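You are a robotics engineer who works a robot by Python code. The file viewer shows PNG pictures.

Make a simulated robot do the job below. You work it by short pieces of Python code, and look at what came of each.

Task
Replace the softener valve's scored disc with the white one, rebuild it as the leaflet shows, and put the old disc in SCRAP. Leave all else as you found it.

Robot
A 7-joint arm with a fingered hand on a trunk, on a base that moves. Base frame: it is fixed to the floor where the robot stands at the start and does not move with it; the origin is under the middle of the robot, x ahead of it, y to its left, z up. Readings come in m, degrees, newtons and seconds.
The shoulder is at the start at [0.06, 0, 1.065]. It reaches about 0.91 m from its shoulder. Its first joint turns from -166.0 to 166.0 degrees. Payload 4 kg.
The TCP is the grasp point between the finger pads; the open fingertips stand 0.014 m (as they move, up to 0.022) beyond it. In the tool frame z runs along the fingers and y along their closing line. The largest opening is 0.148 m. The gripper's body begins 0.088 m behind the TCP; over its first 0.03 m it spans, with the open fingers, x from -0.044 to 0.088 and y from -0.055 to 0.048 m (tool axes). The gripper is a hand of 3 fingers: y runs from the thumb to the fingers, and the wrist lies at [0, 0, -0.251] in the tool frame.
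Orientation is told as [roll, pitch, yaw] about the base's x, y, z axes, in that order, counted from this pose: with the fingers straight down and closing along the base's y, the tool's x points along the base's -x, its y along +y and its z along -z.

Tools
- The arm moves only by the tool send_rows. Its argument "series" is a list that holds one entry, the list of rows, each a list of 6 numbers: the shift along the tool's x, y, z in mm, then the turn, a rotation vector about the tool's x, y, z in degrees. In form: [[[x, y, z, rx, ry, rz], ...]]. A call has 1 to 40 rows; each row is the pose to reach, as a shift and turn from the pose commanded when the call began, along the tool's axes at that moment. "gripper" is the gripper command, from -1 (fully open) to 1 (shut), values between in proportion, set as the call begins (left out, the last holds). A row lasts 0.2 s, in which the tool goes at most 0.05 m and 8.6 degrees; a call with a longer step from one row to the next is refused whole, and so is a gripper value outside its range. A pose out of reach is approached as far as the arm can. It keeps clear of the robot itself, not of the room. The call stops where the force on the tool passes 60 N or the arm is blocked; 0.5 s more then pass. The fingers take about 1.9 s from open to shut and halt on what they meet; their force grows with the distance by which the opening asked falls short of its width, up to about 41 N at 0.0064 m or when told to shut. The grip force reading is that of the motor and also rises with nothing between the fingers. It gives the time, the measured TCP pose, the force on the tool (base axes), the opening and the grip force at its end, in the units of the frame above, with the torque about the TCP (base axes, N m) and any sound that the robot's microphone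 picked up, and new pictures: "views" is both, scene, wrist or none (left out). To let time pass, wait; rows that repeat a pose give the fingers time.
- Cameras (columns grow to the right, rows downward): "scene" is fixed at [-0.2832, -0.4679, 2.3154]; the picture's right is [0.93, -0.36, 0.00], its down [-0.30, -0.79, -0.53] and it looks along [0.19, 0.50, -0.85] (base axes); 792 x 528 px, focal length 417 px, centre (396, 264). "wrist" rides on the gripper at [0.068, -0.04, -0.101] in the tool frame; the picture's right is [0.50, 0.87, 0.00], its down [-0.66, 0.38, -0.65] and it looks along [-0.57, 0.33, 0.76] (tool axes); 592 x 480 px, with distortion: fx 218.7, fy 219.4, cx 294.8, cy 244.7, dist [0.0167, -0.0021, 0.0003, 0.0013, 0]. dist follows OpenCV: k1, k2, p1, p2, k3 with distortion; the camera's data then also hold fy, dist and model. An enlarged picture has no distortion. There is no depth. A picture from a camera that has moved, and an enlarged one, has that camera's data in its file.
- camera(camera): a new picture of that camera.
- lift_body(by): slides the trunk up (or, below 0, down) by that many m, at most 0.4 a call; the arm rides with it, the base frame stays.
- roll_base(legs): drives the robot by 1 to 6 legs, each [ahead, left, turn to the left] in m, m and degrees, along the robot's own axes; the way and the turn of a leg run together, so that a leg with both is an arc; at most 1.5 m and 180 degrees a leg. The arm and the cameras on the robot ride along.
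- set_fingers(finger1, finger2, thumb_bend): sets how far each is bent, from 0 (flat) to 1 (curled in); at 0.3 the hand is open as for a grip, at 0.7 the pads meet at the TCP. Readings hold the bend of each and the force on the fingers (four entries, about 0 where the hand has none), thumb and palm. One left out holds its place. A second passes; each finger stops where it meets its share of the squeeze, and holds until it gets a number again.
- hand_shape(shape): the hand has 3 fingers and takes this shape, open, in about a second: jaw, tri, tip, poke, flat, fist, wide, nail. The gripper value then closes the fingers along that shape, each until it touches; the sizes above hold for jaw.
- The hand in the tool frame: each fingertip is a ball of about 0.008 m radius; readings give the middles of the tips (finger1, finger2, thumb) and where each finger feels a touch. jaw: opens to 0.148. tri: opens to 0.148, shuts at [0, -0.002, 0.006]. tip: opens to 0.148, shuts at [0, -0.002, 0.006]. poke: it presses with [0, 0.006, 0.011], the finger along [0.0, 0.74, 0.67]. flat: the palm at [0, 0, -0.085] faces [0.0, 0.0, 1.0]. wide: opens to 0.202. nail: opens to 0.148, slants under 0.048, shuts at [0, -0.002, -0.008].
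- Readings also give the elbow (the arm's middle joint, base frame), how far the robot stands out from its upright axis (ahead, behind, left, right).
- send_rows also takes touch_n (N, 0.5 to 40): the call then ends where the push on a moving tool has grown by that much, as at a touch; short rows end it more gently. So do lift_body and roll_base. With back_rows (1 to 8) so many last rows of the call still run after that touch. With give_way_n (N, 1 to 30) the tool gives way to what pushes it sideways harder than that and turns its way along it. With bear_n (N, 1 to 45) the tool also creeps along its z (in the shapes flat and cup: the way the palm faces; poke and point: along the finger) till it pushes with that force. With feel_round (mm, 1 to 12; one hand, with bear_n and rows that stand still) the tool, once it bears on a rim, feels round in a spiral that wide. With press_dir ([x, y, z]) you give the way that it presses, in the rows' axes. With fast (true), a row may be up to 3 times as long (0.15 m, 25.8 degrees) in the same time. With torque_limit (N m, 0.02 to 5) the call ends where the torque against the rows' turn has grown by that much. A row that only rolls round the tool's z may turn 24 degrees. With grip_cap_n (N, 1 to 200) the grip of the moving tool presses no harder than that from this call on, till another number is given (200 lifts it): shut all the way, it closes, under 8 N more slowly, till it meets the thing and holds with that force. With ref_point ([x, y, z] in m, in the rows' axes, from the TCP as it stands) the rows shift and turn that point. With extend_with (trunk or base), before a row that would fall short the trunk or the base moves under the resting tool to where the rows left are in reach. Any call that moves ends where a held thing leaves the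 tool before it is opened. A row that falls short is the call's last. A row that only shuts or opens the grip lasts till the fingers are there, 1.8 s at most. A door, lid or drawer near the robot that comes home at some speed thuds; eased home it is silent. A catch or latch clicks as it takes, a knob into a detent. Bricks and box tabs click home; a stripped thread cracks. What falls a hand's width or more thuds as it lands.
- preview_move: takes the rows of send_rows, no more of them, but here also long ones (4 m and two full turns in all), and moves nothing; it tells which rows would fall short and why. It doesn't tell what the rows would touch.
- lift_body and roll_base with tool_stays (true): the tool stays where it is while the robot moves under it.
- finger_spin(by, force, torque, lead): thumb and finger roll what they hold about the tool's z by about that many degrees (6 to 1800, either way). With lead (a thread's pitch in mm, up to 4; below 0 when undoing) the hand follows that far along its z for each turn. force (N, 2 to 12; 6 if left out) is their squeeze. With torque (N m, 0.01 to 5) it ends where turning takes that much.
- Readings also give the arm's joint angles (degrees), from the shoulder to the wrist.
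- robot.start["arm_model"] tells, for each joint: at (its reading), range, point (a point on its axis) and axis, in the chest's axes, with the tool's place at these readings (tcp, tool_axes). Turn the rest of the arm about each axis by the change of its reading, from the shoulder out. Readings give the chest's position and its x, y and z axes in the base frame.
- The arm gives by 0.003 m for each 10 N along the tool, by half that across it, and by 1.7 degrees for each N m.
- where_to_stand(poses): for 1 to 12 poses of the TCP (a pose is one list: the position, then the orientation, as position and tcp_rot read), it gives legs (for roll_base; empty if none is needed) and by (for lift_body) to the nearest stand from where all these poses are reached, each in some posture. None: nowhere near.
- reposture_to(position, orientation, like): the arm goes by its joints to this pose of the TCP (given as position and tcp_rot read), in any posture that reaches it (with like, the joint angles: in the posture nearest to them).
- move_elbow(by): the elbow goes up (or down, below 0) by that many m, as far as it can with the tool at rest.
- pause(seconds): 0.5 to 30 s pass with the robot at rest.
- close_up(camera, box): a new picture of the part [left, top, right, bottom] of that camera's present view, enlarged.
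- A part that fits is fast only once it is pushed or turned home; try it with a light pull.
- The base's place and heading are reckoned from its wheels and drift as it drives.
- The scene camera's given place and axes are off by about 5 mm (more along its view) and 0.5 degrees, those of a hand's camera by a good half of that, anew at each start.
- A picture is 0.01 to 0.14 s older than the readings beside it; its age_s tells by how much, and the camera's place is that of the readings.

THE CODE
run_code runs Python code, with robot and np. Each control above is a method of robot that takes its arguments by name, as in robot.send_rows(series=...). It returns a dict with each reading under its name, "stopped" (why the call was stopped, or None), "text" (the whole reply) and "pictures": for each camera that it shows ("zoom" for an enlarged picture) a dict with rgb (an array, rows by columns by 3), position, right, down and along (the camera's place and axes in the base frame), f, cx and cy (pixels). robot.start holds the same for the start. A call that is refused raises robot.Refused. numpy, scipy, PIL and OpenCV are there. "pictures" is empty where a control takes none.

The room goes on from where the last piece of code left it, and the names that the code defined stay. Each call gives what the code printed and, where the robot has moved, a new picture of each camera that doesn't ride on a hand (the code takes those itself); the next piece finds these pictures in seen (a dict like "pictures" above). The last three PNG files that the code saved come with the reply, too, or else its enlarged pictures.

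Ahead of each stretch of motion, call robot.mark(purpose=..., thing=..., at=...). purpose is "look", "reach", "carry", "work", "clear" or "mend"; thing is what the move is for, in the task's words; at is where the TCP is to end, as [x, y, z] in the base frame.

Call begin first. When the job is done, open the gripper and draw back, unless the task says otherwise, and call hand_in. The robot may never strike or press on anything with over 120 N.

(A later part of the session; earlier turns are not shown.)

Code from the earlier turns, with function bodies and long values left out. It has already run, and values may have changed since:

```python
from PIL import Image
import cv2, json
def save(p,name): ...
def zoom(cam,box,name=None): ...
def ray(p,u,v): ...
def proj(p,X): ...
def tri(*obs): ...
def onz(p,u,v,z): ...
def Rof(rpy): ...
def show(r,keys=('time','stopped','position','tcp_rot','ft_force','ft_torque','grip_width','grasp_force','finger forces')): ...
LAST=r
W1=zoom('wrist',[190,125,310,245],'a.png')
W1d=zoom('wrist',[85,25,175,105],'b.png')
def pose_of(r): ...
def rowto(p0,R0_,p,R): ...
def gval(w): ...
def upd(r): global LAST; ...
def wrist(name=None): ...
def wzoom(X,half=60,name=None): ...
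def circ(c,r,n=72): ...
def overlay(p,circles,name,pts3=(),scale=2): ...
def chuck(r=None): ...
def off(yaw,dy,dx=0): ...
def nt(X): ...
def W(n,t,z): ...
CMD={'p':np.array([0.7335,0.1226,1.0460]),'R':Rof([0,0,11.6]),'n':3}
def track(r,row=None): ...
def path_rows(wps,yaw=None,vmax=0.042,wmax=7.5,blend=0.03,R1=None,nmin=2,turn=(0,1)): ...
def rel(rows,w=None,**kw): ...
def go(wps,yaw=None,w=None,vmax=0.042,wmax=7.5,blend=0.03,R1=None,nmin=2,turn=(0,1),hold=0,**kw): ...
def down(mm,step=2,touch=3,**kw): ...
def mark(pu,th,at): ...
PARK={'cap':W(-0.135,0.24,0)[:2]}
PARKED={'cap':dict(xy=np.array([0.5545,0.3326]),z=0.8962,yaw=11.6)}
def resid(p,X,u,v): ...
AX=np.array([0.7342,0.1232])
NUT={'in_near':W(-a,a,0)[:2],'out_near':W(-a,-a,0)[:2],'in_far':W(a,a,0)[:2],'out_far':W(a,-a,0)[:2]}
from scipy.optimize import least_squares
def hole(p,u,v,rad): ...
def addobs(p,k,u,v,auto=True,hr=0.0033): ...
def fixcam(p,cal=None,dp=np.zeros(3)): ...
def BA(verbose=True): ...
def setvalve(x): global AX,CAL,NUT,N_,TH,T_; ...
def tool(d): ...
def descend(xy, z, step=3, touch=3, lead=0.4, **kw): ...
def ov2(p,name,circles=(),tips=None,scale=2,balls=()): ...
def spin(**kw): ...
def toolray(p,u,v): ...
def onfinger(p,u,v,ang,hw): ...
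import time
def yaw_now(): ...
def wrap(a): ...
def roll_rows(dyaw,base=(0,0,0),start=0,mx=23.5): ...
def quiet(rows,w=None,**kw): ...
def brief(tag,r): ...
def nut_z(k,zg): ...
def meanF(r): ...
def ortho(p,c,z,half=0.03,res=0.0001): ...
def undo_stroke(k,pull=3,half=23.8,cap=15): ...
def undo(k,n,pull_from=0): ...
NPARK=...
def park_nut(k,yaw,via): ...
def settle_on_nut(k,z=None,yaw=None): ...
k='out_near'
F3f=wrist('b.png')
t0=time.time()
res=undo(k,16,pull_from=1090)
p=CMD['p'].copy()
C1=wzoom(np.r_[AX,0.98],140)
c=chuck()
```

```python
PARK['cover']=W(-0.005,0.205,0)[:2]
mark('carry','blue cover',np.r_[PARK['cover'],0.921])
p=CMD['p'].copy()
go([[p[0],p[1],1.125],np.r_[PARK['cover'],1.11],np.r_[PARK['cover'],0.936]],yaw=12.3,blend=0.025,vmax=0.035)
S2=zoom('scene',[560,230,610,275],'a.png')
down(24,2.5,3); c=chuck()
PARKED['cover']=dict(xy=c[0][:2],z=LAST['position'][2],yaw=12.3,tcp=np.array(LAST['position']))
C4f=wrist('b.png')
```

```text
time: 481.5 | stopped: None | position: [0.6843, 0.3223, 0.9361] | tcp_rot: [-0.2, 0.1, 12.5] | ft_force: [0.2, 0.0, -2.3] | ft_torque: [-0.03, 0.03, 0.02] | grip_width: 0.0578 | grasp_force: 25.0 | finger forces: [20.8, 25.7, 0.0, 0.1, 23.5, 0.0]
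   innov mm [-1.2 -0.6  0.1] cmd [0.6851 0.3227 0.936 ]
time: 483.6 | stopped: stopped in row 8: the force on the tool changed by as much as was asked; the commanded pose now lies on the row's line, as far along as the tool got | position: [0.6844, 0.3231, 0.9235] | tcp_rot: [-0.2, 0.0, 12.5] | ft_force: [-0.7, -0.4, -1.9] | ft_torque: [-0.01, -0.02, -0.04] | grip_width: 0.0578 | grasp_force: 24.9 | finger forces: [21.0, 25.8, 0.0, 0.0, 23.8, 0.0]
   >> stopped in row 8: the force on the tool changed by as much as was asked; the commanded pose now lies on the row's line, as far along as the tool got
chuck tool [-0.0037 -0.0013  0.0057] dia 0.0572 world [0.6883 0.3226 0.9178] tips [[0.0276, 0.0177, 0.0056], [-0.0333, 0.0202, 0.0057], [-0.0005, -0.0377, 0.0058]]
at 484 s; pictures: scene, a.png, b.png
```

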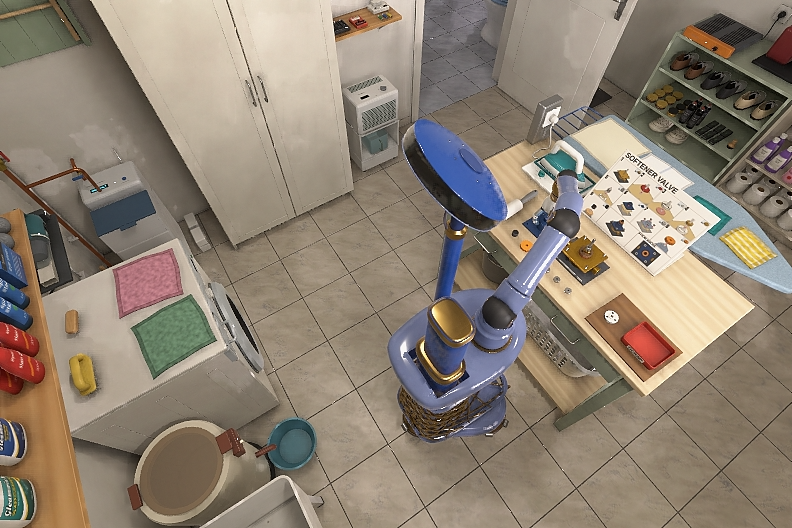

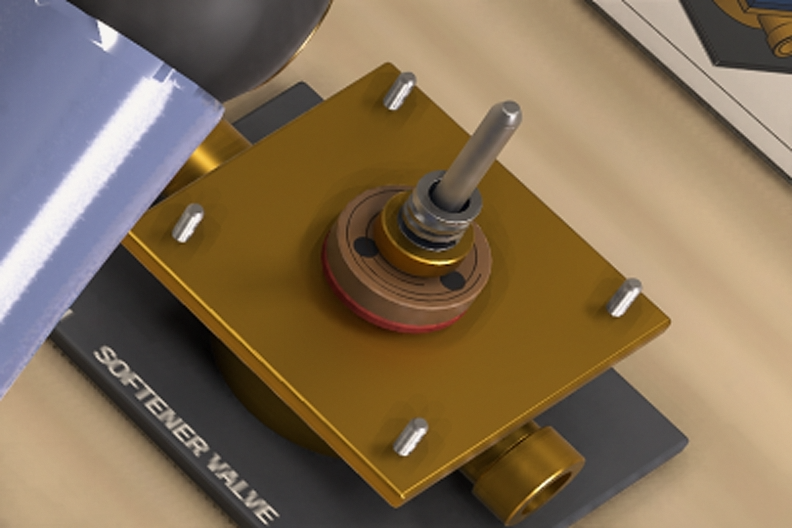

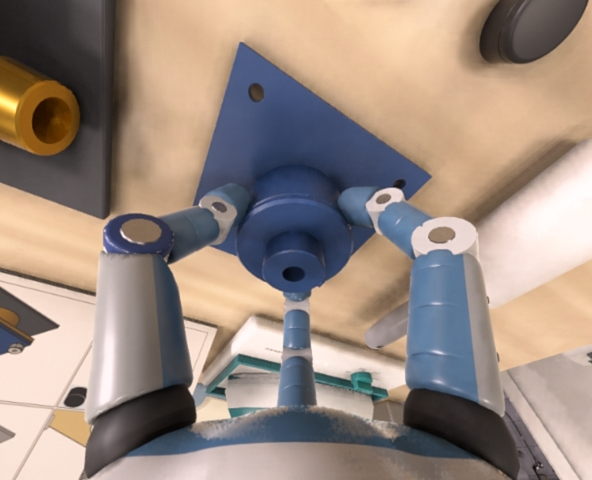

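```python
S3=zoom('scene',[572,236,602,264],'c.png')
mark('clear','blue cover',CMD['p'])
rel([[0]*6],w=0.076)
C5f=wrist(); C5=wzoom(np.r_[PARKED['cover']['xy'],0.91],170); PARKED['cover']['pic']=C5
mark('reach','spring',np.r_[AX,0.985])
p=CMD['p'].copy()
go([[p[0],p[1],1.03],W(0,0.08,1.09),W(0,0,1.09),W(0,0,1.02)],yaw=12.3,w=0.045,blend=0.03,vmax=0.038)
D1f=wrist('b.png'); D1=wzoom(np.r_[AX,0.97],62,'a.png')
```

```text
time: 484.9 | stopped: None | position: [0.6844, 0.3232, 0.9231] | tcp_rot: [-0.1, 0.1, 12.5] | ft_force: [0.4, -0.6, 0.4] | ft_torque: [0.01, 0.0, 0.02] | grip_width: 0.0768 | grasp_force: 0.0 | finger forces: [0.1, 0.1, 0.1, 0.1, 0.1, 0.0]
   >> mean force: [-0.11, -0.18, 0.21]
   innov mm [ 0.   0.1 -0.4] cmd [0.6844 0.3231 0.9233]
time: 488.1 | stopped: None | position: [0.7343, 0.1219, 1.0177] | tcp_rot: [0.0, 0.1, 12.0] | ft_force: [-0.1, 0.5, -0.2] | ft_torque: [-0.02, -0.01, 0.01] | grip_width: 0.0448 | grasp_force: 0.0 | finger forces: [0.1, 0.0, 0.0, 0.0, 0.0, 0.0]
   innov mm [ 0.2 -1.8 -2.3] cmd [0.7342 0.1231 1.0192]
at 488 s; pictures: scene, c.png, b.png, a.png
```

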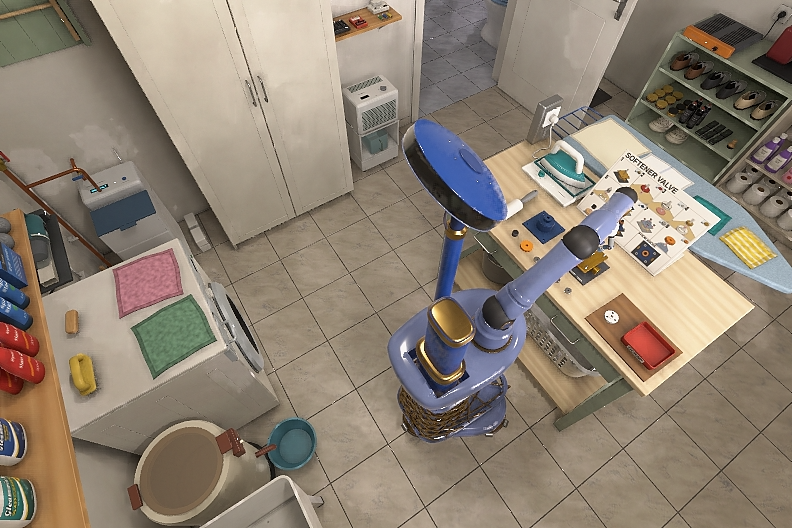

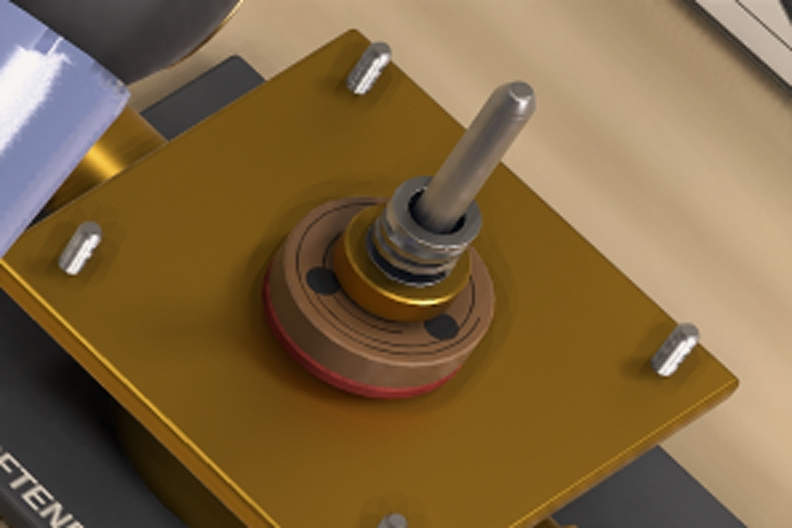

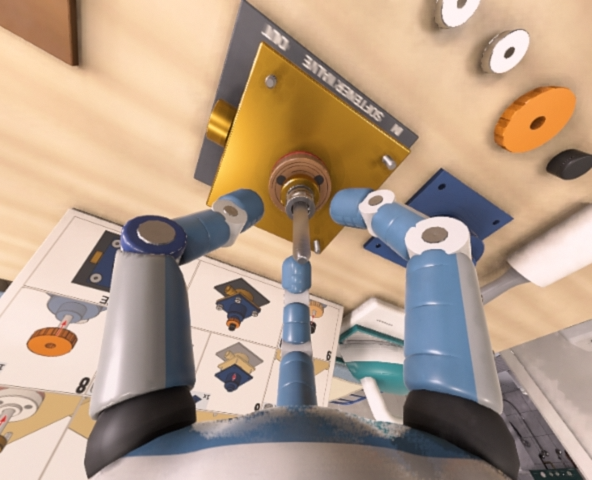

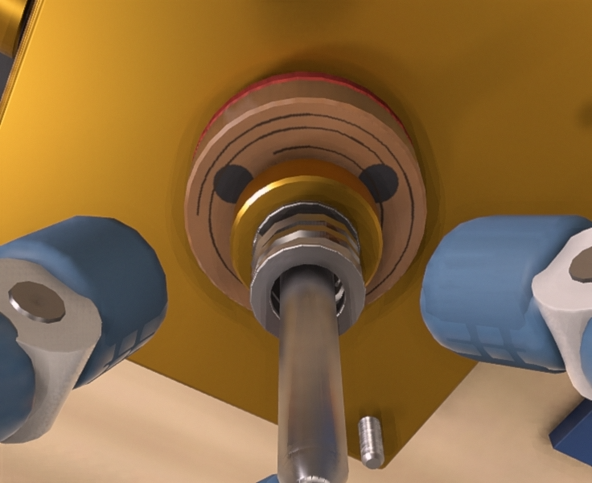

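```python
def fitc(p,pts_,c,z0,r0=None):
    q=fixcam(p)
    def f(x):
        r_=x[1] if r0 is None else r0
        return [ (np.linalg.norm(onz(q,u,v,x[0])[:2]-c)-r_)*1000 for u,v in pts_]+[0]
    s=least_squares(f,[z0,0.02]); return np.round([s.x[0],s.x[1] if r0 is None else r0],4)
D1w=wzoom(np.r_[AX,0.985],110)
cs=[(*AX,1.0374,0.0025)]
for nm,pp,z0,r0 in [('spring top',[(250,290),(365,290),(306,245)],0.99,None),('spring bot',[(307,203)],0.97,0.0105),('washer top',[(307,176),(231,243),(383,243)],0.97,None),('washer bot',[(307,159)],0.96,0.015),('disc top',[(306,98),(185,215),(427,215)],0.96,None),('disc bot',[(305,78)],0.95,0.025),('seal bot',[(305,71)],0.945,0.025)]:
    zr=fitc(D1,pp,AX,z0,r0); print(nm,zr); cs.append((*AX,*zr))
ov2(D1w,'a.png',cs)
```

```text
spring top [0.9884 0.0104]
spring bot [0.9726 0.0105]
washer top [0.9708 0.0148]
washer bot [0.9634 0.015 ]
disc top [0.959  0.0248]
disc bot [0.9484 0.025 ]
seal bot [0.9442 0.025 ]
at 488 s; pictures: a.png
```

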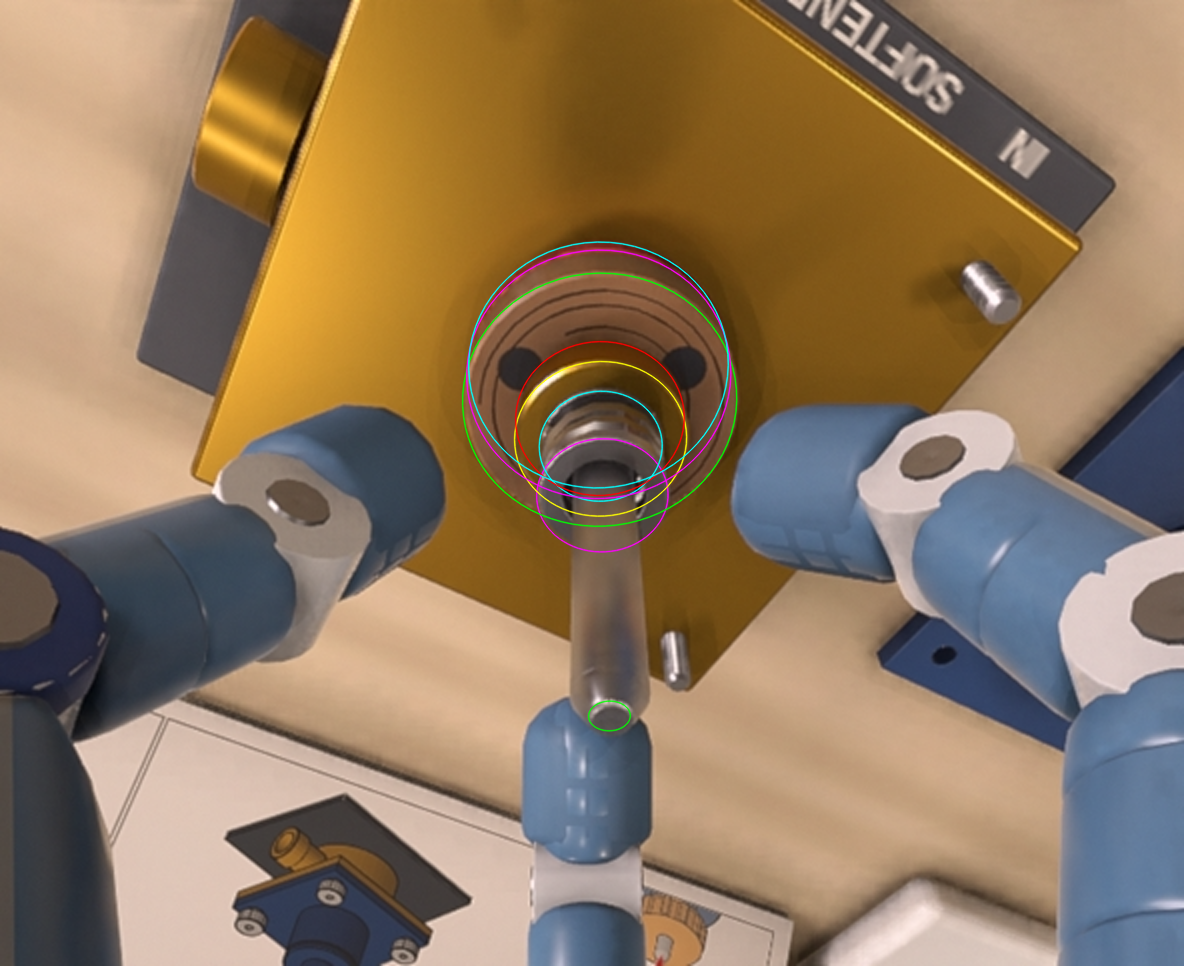

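```python
go([np.r_[AX,0.9865]],yaw=12.3,vmax=0.014,w=0.034)
rel([[0]*6]*2,gripper=1,grip_cap_n=10); c=chuck()
SPRING_GRIP=dict(p=np.array(LAST['position']),cmd=CMD['p'].copy(),chuck=c[1])
E1=wzoom(np.r_[AX,0.98],62,'a.png')
mark('work','spring',np.r_[AX,1.07])
r=rel([[0,0,-z,0,0,0] for z in (3,8,13,18)],touch_n=6)
E2=wzoom(np.r_[AX,0.99],62,'b.png')
```

```text
time: 489.4 | stopped: None | position: [0.7335, 0.1244, 0.9865] | tcp_rot: [0.0, 0.1, 12.0] | ft_force: [0.1, 0.1, 1.3] | ft_torque: [0.01, 0.0, 0.03] | grip_width: 0.0342 | grasp_force: 0.1 | finger forces: [0.0, 0.0, 0.1, 0.0, 0.0, 0.1]
   innov mm [-0.6  0.7 -0. ] cmd [0.7339 0.1239 0.9865]
time: 490.9 | stopped: None | position: [0.7338, 0.1243, 0.986] | tcp_rot: [0.0, 0.1, 12.0] | ft_force: [1.1, 0.2, -0.2] | ft_torque: [0.01, -0.02, -0.03] | grip_width: 0.0154 | grasp_force: 6.8 | finger forces: [4.9, 6.1, 0.1, 0.0, 6.3, 0.0]
   >> mean force: [0.12, -0.4, 0.11]
   innov mm [-0.1  0.4 -0.5] cmd [0.7339 0.124  0.9864]
chuck tool [-0.0012 -0.0007  0.0053] dia 0.0155 world [0.7351 0.1239 0.9807] tips [[0.0128, 0.0064, 0.0054], [-0.0138, 0.0088, 0.0053], [0.0005, -0.0163, 0.0053]]
time: 492.1 | stopped: None | position: [0.7338, 0.1237, 1.006] | tcp_rot: [0.0, 0.1, 12.0] | ft_force: [0.2, -0.8, -1.4] | ft_torque: [-0.03, -0.03, 0.01] | grip_width: 0.0153 | grasp_force: 7.1 | finger forces: [5.4, 6.8, 0.0, 0.0, 6.5, 0.1]
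   innov mm [-0.1 -0.3  1.6] cmd [0.7339 0.1239 1.0048]
at 492 s; pictures: scene, a.png, b.png
```

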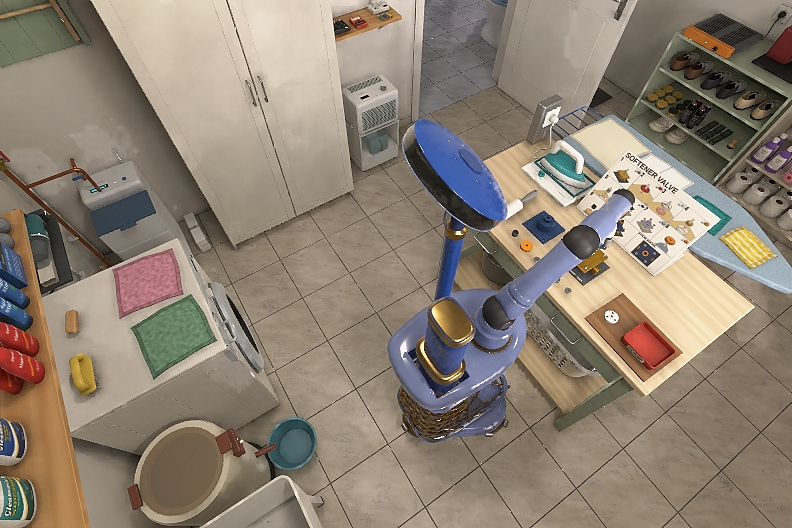

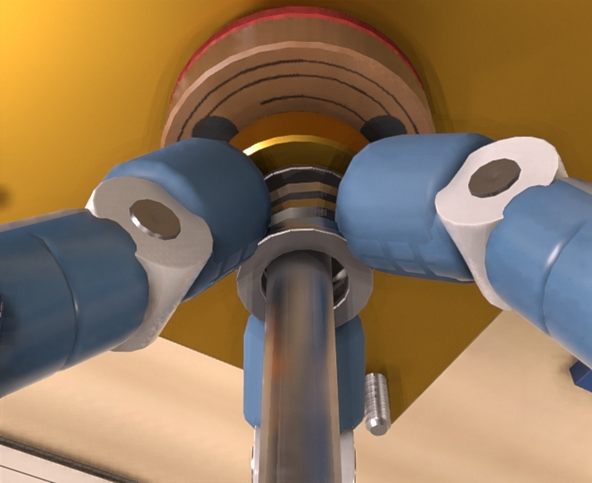

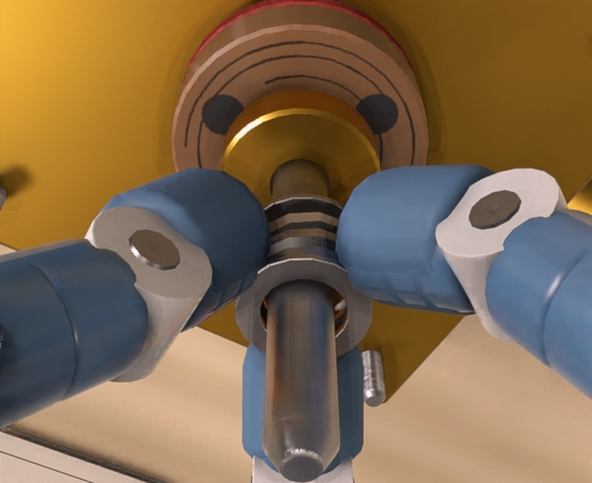

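```python
def park(name,thing,xy,zpre,wrel,yaw=12.3,ztop=1.085,via=None,dn=18):
    mark('carry',thing,np.r_[xy,zpre-0.007])
    p=CMD['p'].copy()
    go([[p[0],p[1],ztop]]+(via or [np.r_[xy,ztop-0.02]])+[np.r_[xy,zpre]],yaw=yaw,blend=0.02,vmax=0.036)
    down(dn,2,2.5); c=chuck()
    PARKED[name]=dict(xy=c[0][:2],z=LAST['position'][2],yaw=yaw,tcp=np.array(LAST['position']))
    mark('clear',thing,CMD['p'])
    rel([[0]*6],w=wrel)
    PARKED[name]['pic']=wzoom(np.r_[c[0][:2],0.89],80,'a.png')
park('spring','spring',W(-0.135,-0.14,0)[:2],0.906,0.034)
mark('reach','brass washer',np.r_[AX,0.9725])
p=CMD['p'].copy()
go([[p[0],p[1],1.03],W(-0.05,-0.05,1.085),W(0,0,1.085),W(0,0,0.99)],yaw=12.3,w=0.042,blend=0.025,vmax=0.038)
E3=wzoom(np.r_[AX,0.97],80); ov2(E3,'b.png',[(*AX,0.971,0.015),(*AX,0.959,0.025)],LAST['fingertips'])
```

```text
time: 495.8 | stopped: None | position: [0.6324, -0.0449, 0.9072] | tcp_rot: [0.2, 0.0, 12.6] | ft_force: [0.4, 0.1, 0.5] | ft_torque: [-0.03, 0.05, -0.03] | grip_width: 0.0158 | grasp_force: 10.0 | finger forces: [7.9, 10.8, 0.0, 0.0, 8.6, 0.0]
   innov mm [ 0.3 -3.   1.2] cmd [ 0.6322 -0.0428  0.9064]
time: 497.5 | stopped: stopped in row 6: the force on the tool changed by as much as was asked; the commanded pose now lies on the row's line, as far along as the tool got | position: [0.6316, -0.0425, 0.8977] | tcp_rot: [0.2, 0.0, 12.6] | ft_force: [-0.5, 0.5, 1.6] | ft_torque: [-0.01, 0.02, 0.03] | grip_width: 0.015 | grasp_force: 8.1 | finger forces: [6.1, 9.0, 0.1, 0.0, 7.3, 0.0]
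   >> stopped in row 6: the force on the tool changed by as much as was asked; the commanded pose now lies on the row's line, as far along as the tool got
chuck tool [-0.0009  0.001   0.0057] dia 0.0151 world [ 0.6322 -0.0414  0.892 ] tips [[0.0129, 0.0082, 0.0048], [-0.0139, 0.0095, 0.0062], [-0.0004, -0.0146, 0.006]]
time: 498.7 | stopped: None | position: [0.6316, -0.0424, 0.8972] | tcp_rot: [0.2, 0.0, 12.6] | ft_force: [0.4, -0.5, -1.1] | ft_torque: [-0.02, 0.02, -0.05] | grip_width: 0.033 | grasp_force: 0.0 | finger forces: [0.0, 0.0, 0.1, 0.1, 0.1, 0.0]
   >> mean force: [0.01, -0.27, 1.14]
   innov mm [ 0.   0.1 -0.5] cmd [ 0.6316 -0.0425  0.8975]
time: 502.3 | stopped: None | position: [0.7369, 0.1235, 0.9886] | tcp_rot: [0.0, 0.1, 12.0] | ft_force: [-0.3, 0.3, 0.5] | ft_torque: [-0.02, 0.03, -0.01] | grip_width: 0.0412 | grasp_force: 0.1 | finger forces: [0.0, 0.0, 0.0, 0.0, 0.0, 0.0]
   innov mm [ 2.8 -0.2 -1.4] cmd [0.735  0.1236 0.9895]
at 502 s; pictures: scene, a.png, b.png
```

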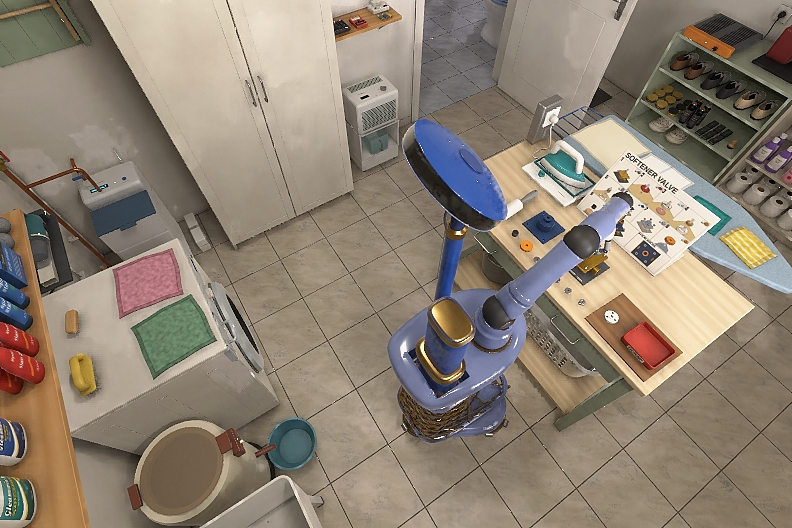

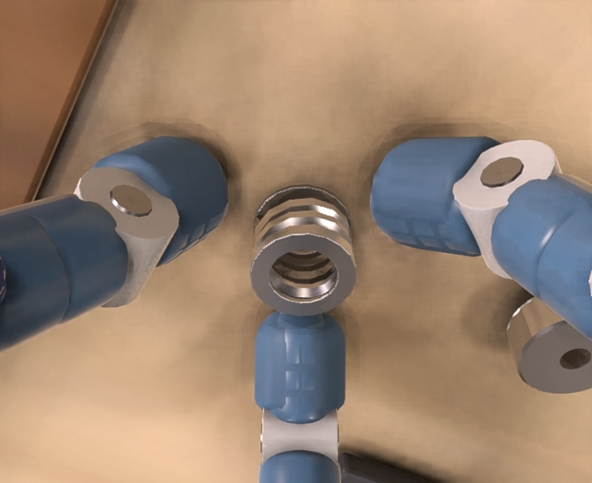

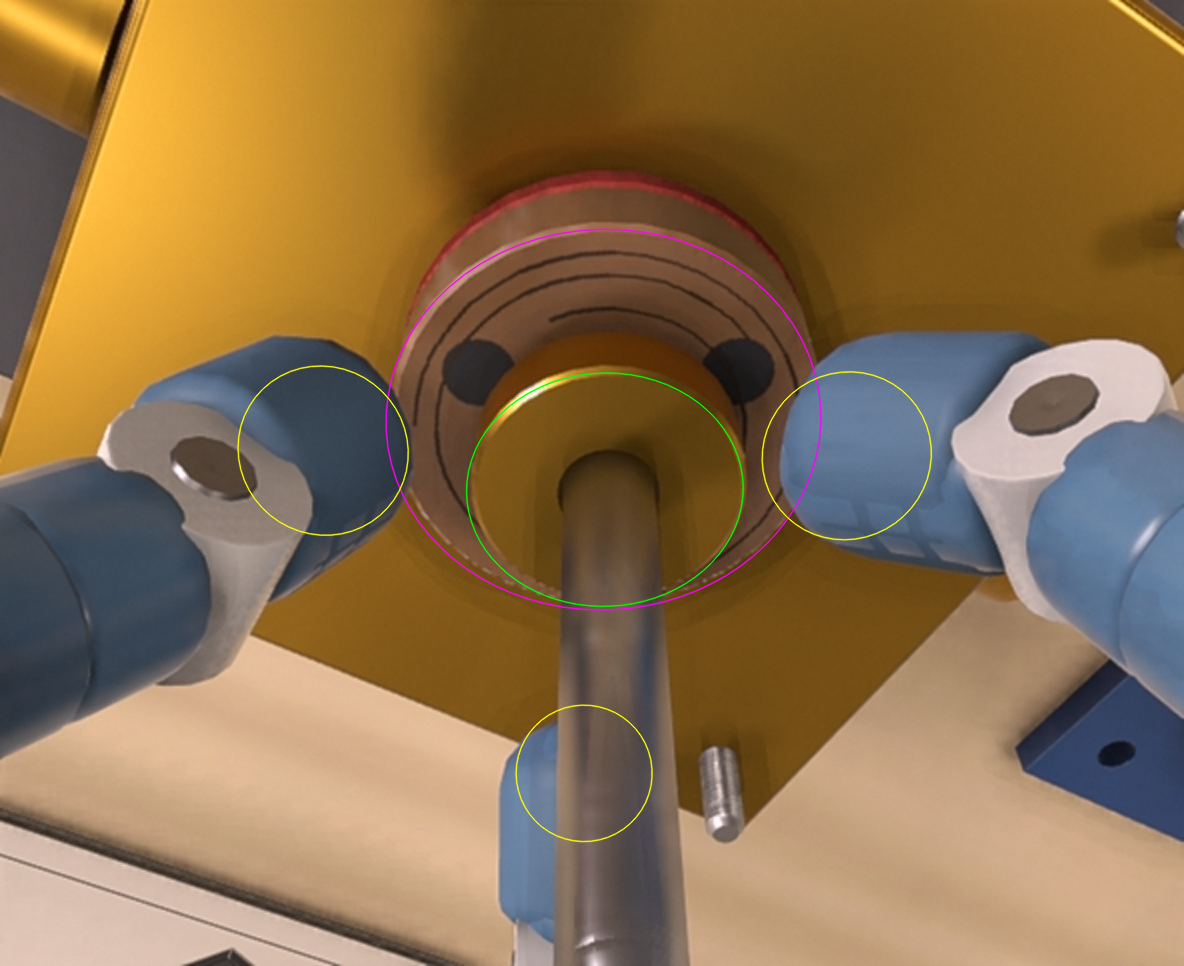

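```python
go([np.r_[AX,0.973]],yaw=12.3,vmax=0.008,touch_n=2.5)
rel([[0]*6]*2,gripper=1,grip_cap_n=10); c=chuck(); print(LAST.get('touch'))
WASH_GRIP=dict(p=np.array(LAST['position']),cmd=CMD['p'].copy(),chuck=c[1])
E4=wzoom(np.r_[AX,0.968],62,'a.png')
mark('work','brass washer',np.r_[AX,1.07])
r=rel([[0,0,-z,0,0,0] for z in (3,8,13,18)],touch_n=6)
E5=wzoom(np.r_[AX,0.975],70,'b.png')
```

```text
time: 503.5 | stopped: None | position: [0.7359, 0.1239, 0.9721] | tcp_rot: [0.0, 0.0, 12.1] | ft_force: [0.4, -0.4, 1.0] | ft_torque: [0.02, -0.01, 0.01] | grip_width: 0.0412 | grasp_force: 0.1 | finger forces: [0.0, 0.0, 0.0, 0.1, 0.0, 0.1]
   innov mm [ 1.8  0.2 -0.9] cmd [0.7346 0.1237 0.9727]
time: 504.8 | stopped: None | position: [0.7362, 0.1235, 0.9721] | tcp_rot: [0.0, 0.0, 12.0] | ft_force: [1.0, -1.4, 0.1] | ft_torque: [-0.01, 0.0, 0.0] | grip_width: 0.0233 | grasp_force: 6.7 | finger forces: [5.3, 6.9, 0.1, 0.0, 8.0, 0.1]
   >> mean force: [0.38, -0.17, 0.08]
   innov mm [ 1.6 -0.2 -0.6] cmd [0.7351 0.1237 0.9725]
chuck tool [-0.      0.0006  0.0062] dia 0.024 world [0.7361 0.1241 0.9659] tips [[0.0172, 0.0108, 0.0057], [-0.0171, 0.011, 0.0062], [0.0, -0.0194, 0.0067]]
[[0.0136, 0.0081, 0.0063], [-0.0136, 0.0071, 0.0063], [0.0012, -0.0126, 0.0055]]
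time: 506.0 | stopped: None | position: [0.7352, 0.1231, 0.9906] | tcp_rot: [0.0, 0.0, 12.1] | ft_force: [1.5, 0.3, -1.2] | ft_torque: [0.0, 0.01, 0.01] | grip_width: 0.0238 | grasp_force: 7.6 | finger forces: [6.2, 7.4, 0.0, 0.0, 8.0, 0.0]
   innov mm [ 0.1 -0.6  0.1] cmd [0.7351 0.1235 0.9906]
at 506 s; pictures: scene, a.png, b.png
```

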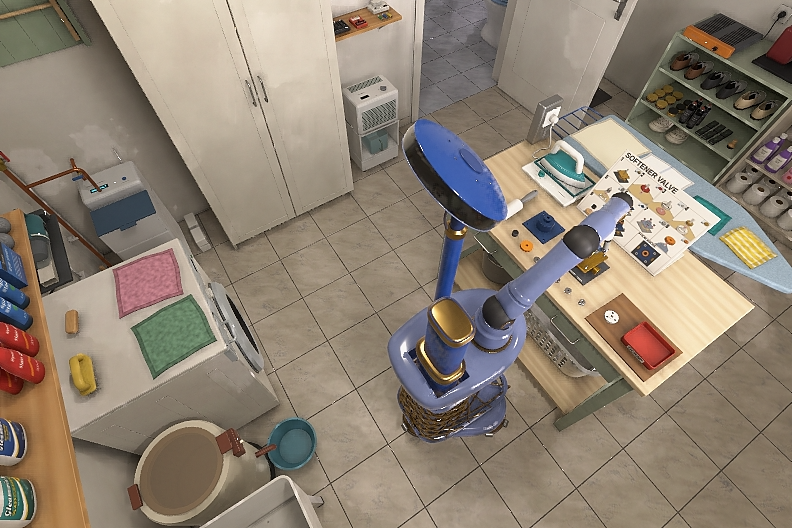

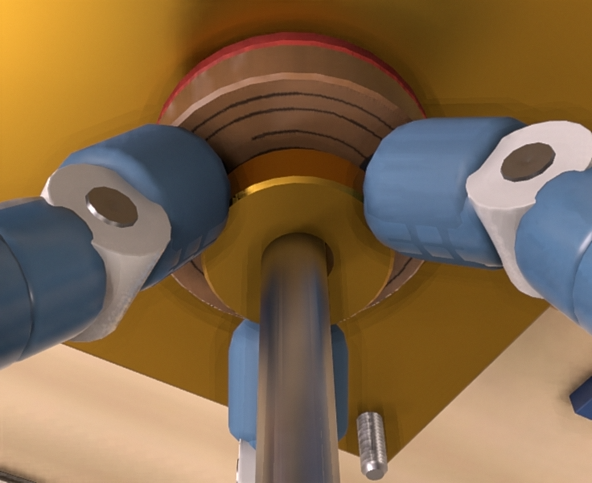

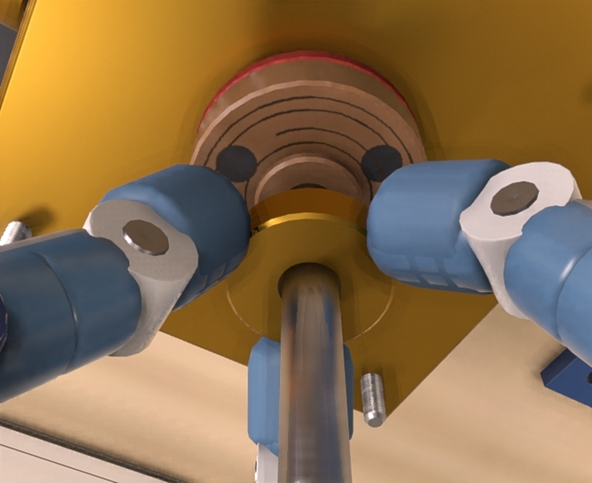

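```python
e1=onz(fixcam(PARKED['out_near']['pic']),311,285,0.897); e2=onz(fixcam(PARKED['spring']['pic']),575,358,0.897)
print(e1,e2,PARKED['out_near']['xy'])
xy=(e1[:2]+e2[:2]+PARKED['out_near']['xy'])/3
mark('carry','brass washer',np.r_[xy,0.905])
p=CMD['p'].copy()
go([[p[0],p[1],1.085],np.r_[xy,1.06],np.r_[xy,0.922]],yaw=12.3,blend=0.02,vmax=0.036,hold=1)
c=chuck()
E6=wzoom(np.r_[xy,0.90],62); ov2(E6,'a.png',[(*xy,0.897,0.012),(*xy,0.885,0.012),(*c[0][:2],LAST['position'][2]-0.0015,0.015)])
```

```text
[0.6107 0.0223 0.897 ] [0.61   0.0221 0.897 ] [0.611  0.0198]
time: 509.4 | stopped: None | position: [0.6099, 0.0201, 0.9233] | tcp_rot: [-0.3, -0.1, 12.6] | ft_force: [-0.6, -0.2, -0.2] | ft_torque: [0.03, -0.03, 0.03] | grip_width: 0.0223 | grasp_force: 7.0 | finger forces: [7.0, 6.3, 0.1, 0.1, 8.1, 0.1]
   innov mm [-0.7 -1.3  1.3] cmd [0.6104 0.021  0.9224]
chuck tool [0.0008 0.0011 0.0059] dia 0.0246 world [0.6089 0.021  0.9174] tips [[0.0188, 0.0106, 0.0046], [-0.0171, 0.0107, 0.0059], [0.0003, -0.0192, 0.0072]]
at 509 s; pictures: scene, a.png
```

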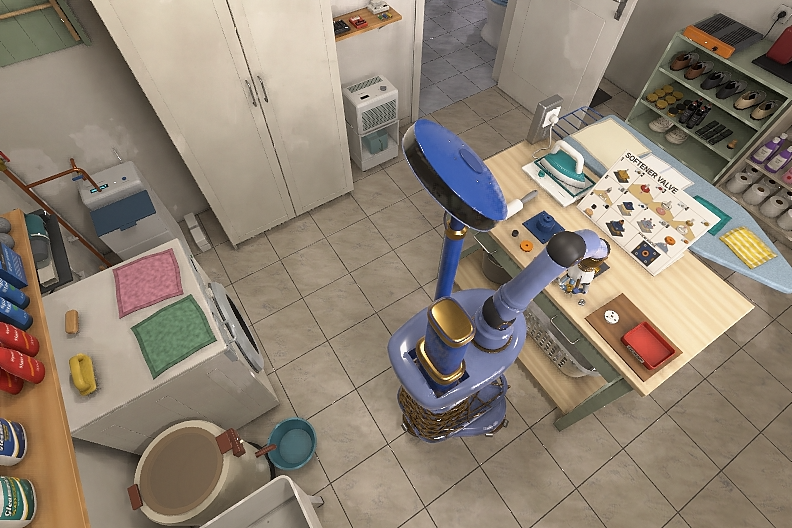

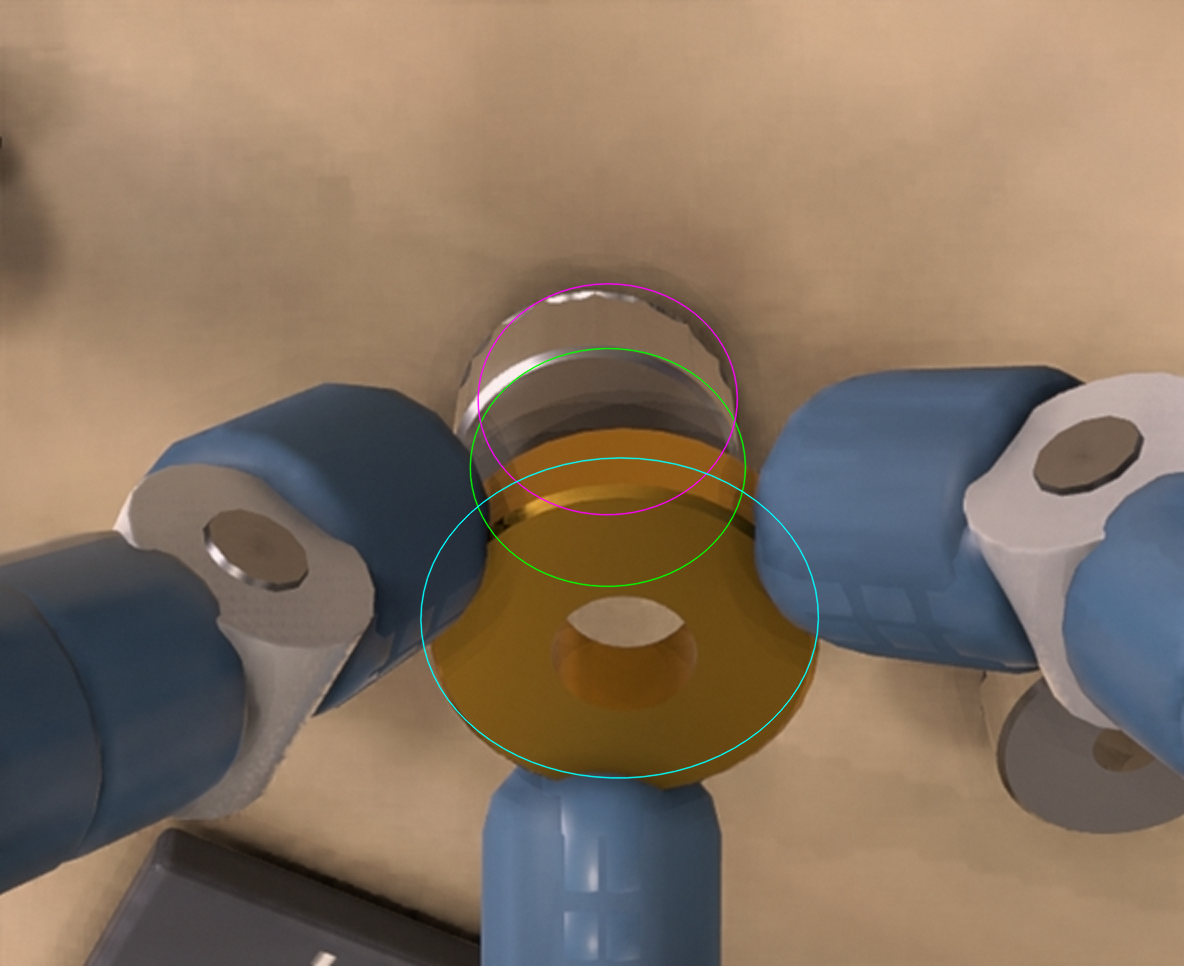

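```python
rel([[-0.9*min(1,i/3),-1.6*min(1,i/3),2.5*i,0,0,0] for i in range(1,11)],touch_n=2.5); c=chuck()
PARKED['washer']=dict(xy=c[0][:2],z=LAST['position'][2],yaw=12.3,tcp=np.array(LAST['position']))
mark('clear','brass washer',CMD['p'])
rel([[0]*6],w=0.042)
PARKED['washer']['pic']=wzoom(np.r_[c[0][:2],0.90],80,'a.png')
mark('reach','scored disc',np.r_[AX,0.960])
p=CMD['p'].copy()
go([[p[0],p[1],1.03],W(-0.05,-0.03,1.085),W(0,0,1.085),W(0,0,0.98)],yaw=12.3,w=0.064,blend=0.025,vmax=0.038,hold=1)
E7=wzoom(np.r_[AX,0.96],90); ov2(E7,'b.png',[(*AX,0.959,0.025),(*AX,0.963,0.011),(*AX,0.948,0.025)],LAST['fingertips'])
```

```text
time: 511.3 | stopped: stopped in row 7: the force on the tool changed by as much as was asked; the commanded pose now lies on the row's line, as far along as the tool got | position: [0.6117, 0.0198, 0.9086] | tcp_rot: [-0.3, -0.2, 12.6] | ft_force: [1.0, 0.5, 0.5] | ft_torque: [0.02, -0.02, -0.03] | grip_width: 0.0231 | grasp_force: 8.2 | finger forces: [8.1, 7.1, 0.0, 0.1, 9.3, 0.1]
   >> stopped in row 7: the force on the tool changed by as much as was asked; the commanded pose now lies on the row's line, as far along as the tool got
chuck tool [0.0008 0.0012 0.0054] dia 0.0246 world [0.6107 0.0208 0.9032] tips [[0.0188, 0.0106, 0.0046], [-0.0171, 0.0107, 0.0059], [0.0003, -0.0191, 0.0056]]
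time: 512.6 | stopped: None | position: [0.6116, 0.0198, 0.9085] | tcp_rot: [-0.3, -0.1, 12.6] | ft_force: [0.3, 0.3, -0.4] | ft_torque: [0.02, 0.06, 0.01] | grip_width: 0.0413 | grasp_force: 0.0 | finger forces: [0.0, 0.0, 0.0, 0.0, 0.1, 0.0]
   >> mean force: [0.13, 0.11, 0.51]
   innov mm [-0.1  0.  -0.1] cmd [0.6117 0.0198 0.9085]
time: 516.0 | stopped: None | position: [0.7338, 0.1219, 0.9808] | tcp_rot: [0.2, 0.2, 12.1] | ft_force: [1.3, 0.1, 0.0] | ft_torque: [0.0, -0.01, 0.0] | grip_width: 0.064 | grasp_force: 0.1 | finger forces: [0.0, 0.0, 0.1, 0.0, 0.0, 0.0]
   innov mm [-0.3 -1.8  0.8] cmd [0.734  0.1231 0.9803]
at 516 s; pictures: scene, a.png, b.png
```

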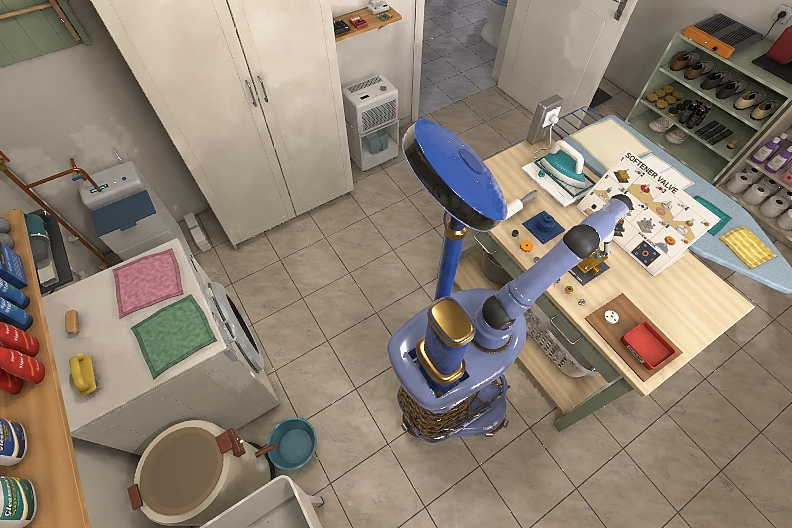

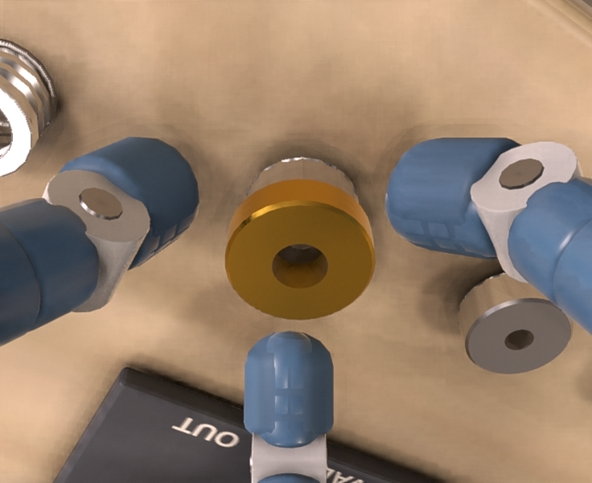

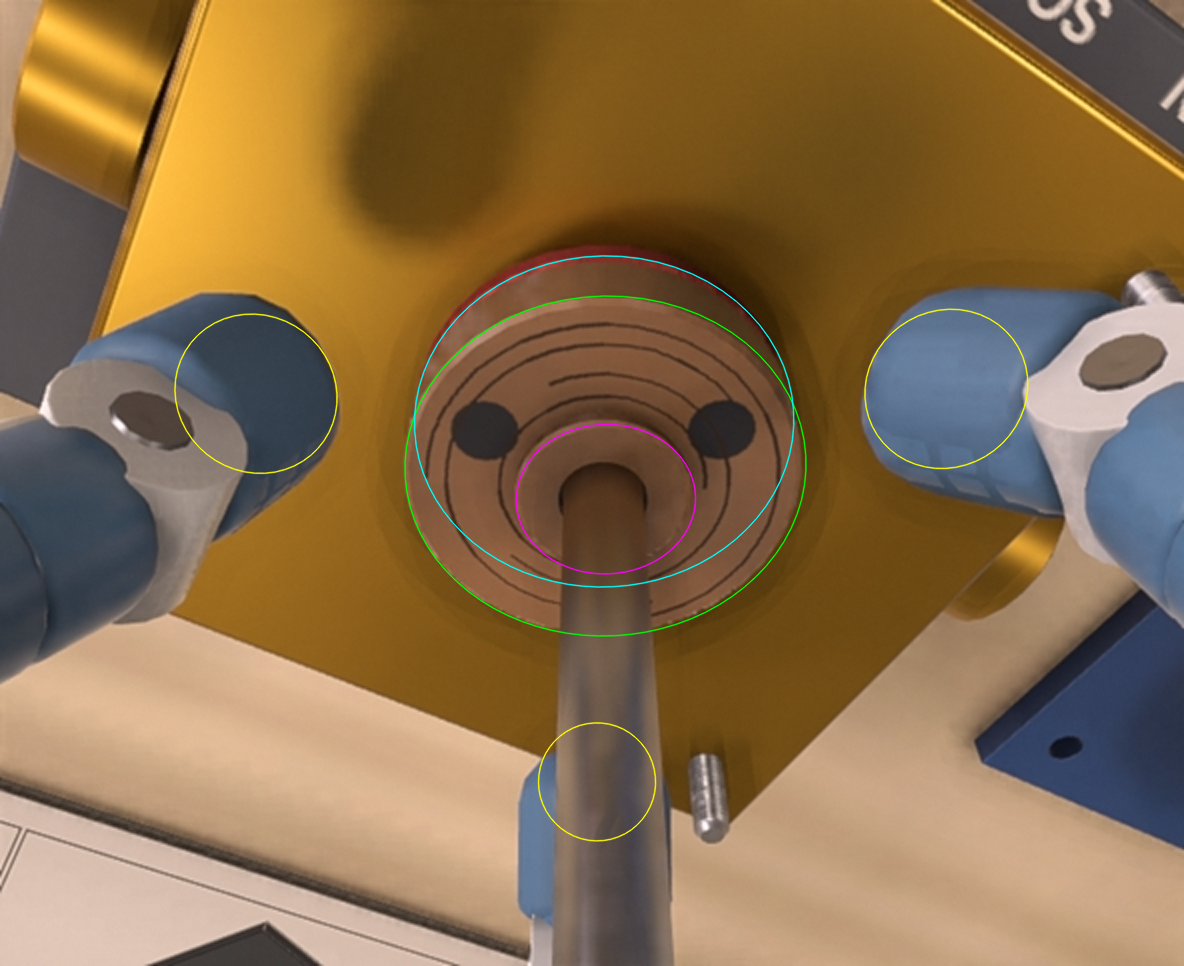

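```python
go([np.r_[AX,0.9605]],yaw=12.3,vmax=0.008,touch_n=2.5)
rel([[0]*6]*2,gripper=1,grip_cap_n=12); c=chuck(); print(LAST.get('touch'))
DISC_GRIP=dict(p=np.array(LAST['position']),cmd=CMD['p'].copy(),chuck=c[1])
E8=wzoom(np.r_[AX,0.958],80,'a.png')
mark('work','scored disc',np.r_[AX,1.07])
r=rel([[0,0,-z,0,0,0] for z in (3,8,13,18,23,28)],touch_n=8)
E9=wzoom(np.r_[AX,0.965],80,'b.png')
zoom('scene',[572,236,612,276],'c.png');
```

```text
time: 517.3 | stopped: None | position: [0.7343, 0.1233, 0.9636] | tcp_rot: [0.2, 0.1, 12.0] | ft_force: [0.1, -0.2, -0.2] | ft_torque: [0.03, 0.01, -0.01] | grip_width: 0.064 | grasp_force: 0.0 | finger forces: [0.1, 0.0, 0.0, 0.0, 0.0, 0.0]
   innov mm [ 0.2 -0.4  3.1] cmd [0.7342 0.1235 0.9614]
time: 518.8 | stopped: None | position: [0.7343, 0.1233, 0.9633] | tcp_rot: [0.2, 0.1, 12.0] | ft_force: [-0.9, -0.2, 0.1] | ft_torque: [-0.02, 0.02, -0.04] | grip_width: 0.0453 | grasp_force: 12.1 | finger forces: [9.3, 9.4, 0.0, 0.1, 10.3, 0.0]
   >> mean force: [0.02, -0.34, 0.06]
   innov mm [ 0.1 -0.2  1.9] cmd [0.7342 0.1235 0.962 ]
chuck tool [-0.0007  0.0005  0.0056] dia 0.0427 world [0.7348 0.124  0.9577] tips [[0.025, 0.0148, 0.0052], [-0.0261, 0.0152, 0.005], [0.0, -0.0288, 0.0066]]
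[[0.0212, 0.0117, 0.0076], [-0.0224, 0.0119, 0.0066], [-0.0014, -0.0245, 0.0065]]
time: 520.4 | stopped: None | position: [0.7345, 0.1231, 0.9901] | tcp_rot: [0.2, 0.1, 12.0] | ft_force: [-0.6, -0.7, -1.1] | ft_torque: [-0.02, 0.0, 0.01] | grip_width: 0.0453 | grasp_force: 12.3 | finger forces: [8.8, 9.0, 0.1, 0.0, 9.5, 0.0]
   innov mm [ 0.3 -0.3  0.1] cmd [0.7343 0.1233 0.99  ]
at 520 s; pictures: scene, a.png, b.png, c.png
```

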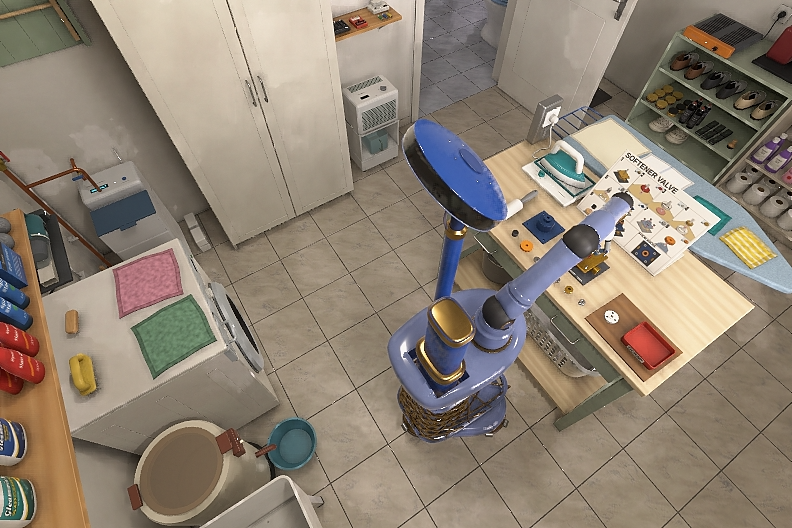

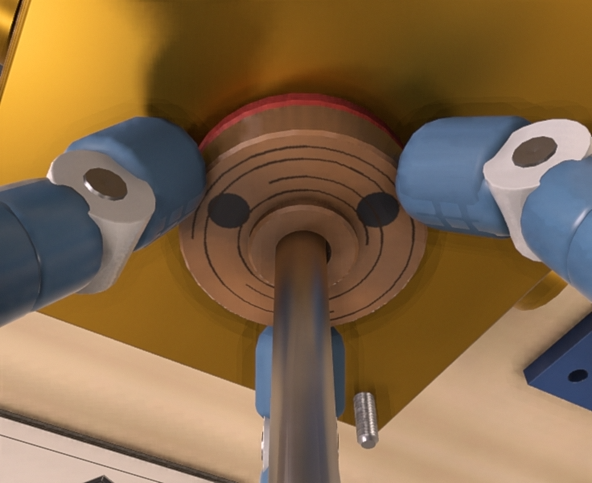

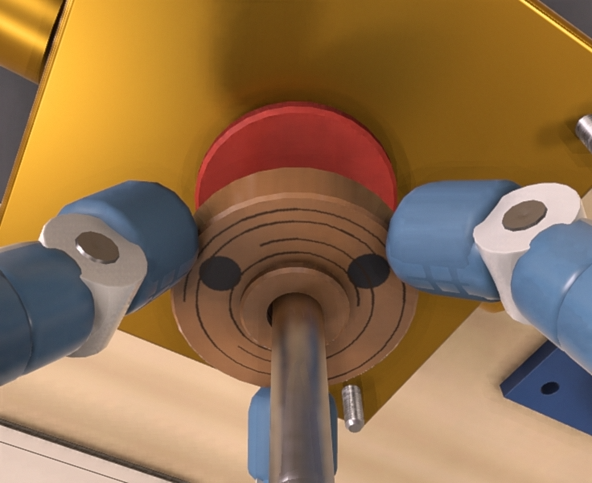

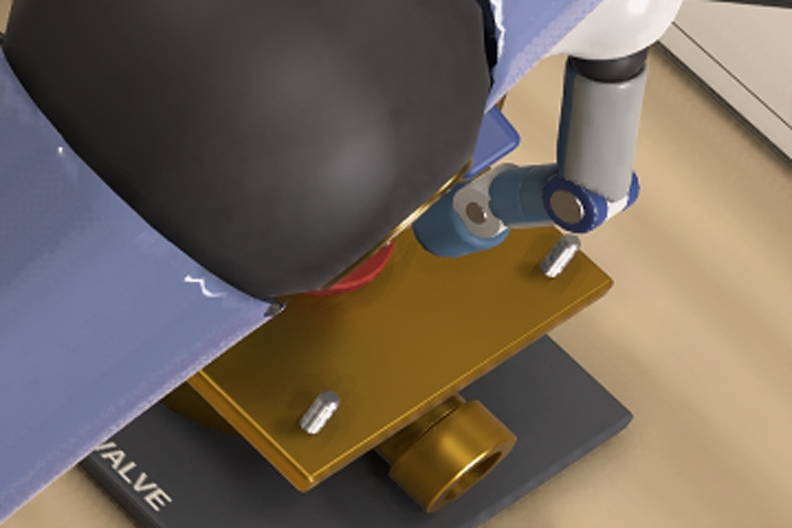

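```python
T1=zoom('scene',[595,295,685,380],'a.png')
W1d['tcp']=W1['tcp']
wd,e=tri((fixcam(W1d),255.5,246),(fixcam(F3f),114,228)); print('white disc hub',wd,e)
for z in (0.90,0.905,0.91): print(z,onz(fixcam(W1d),255.5,246,z))
# offset of the scene camera from parked things
print('scene: stem tip',onz(S3,518,93,1.0374),AX)
Image.fromarray(cv2.resize(F3f['rgb'][100:360,0:260],None,fx=3,fy=3,interpolation=cv2.INTER_CUBIC)).save('b.png')
```

```text
white disc hub [ 0.6922 -0.1305  0.9063] [2.0, 2.0]
0.9 [ 0.6971 -0.1336  0.9   ]
0.905 [ 0.6949 -0.1315  0.905 ]
0.91 [ 0.6928 -0.1293  0.91  ]
scene: stem tip [0.74   0.1202 1.0374] [0.7341 0.1237]
at 520 s; pictures: a.png, b.png
```

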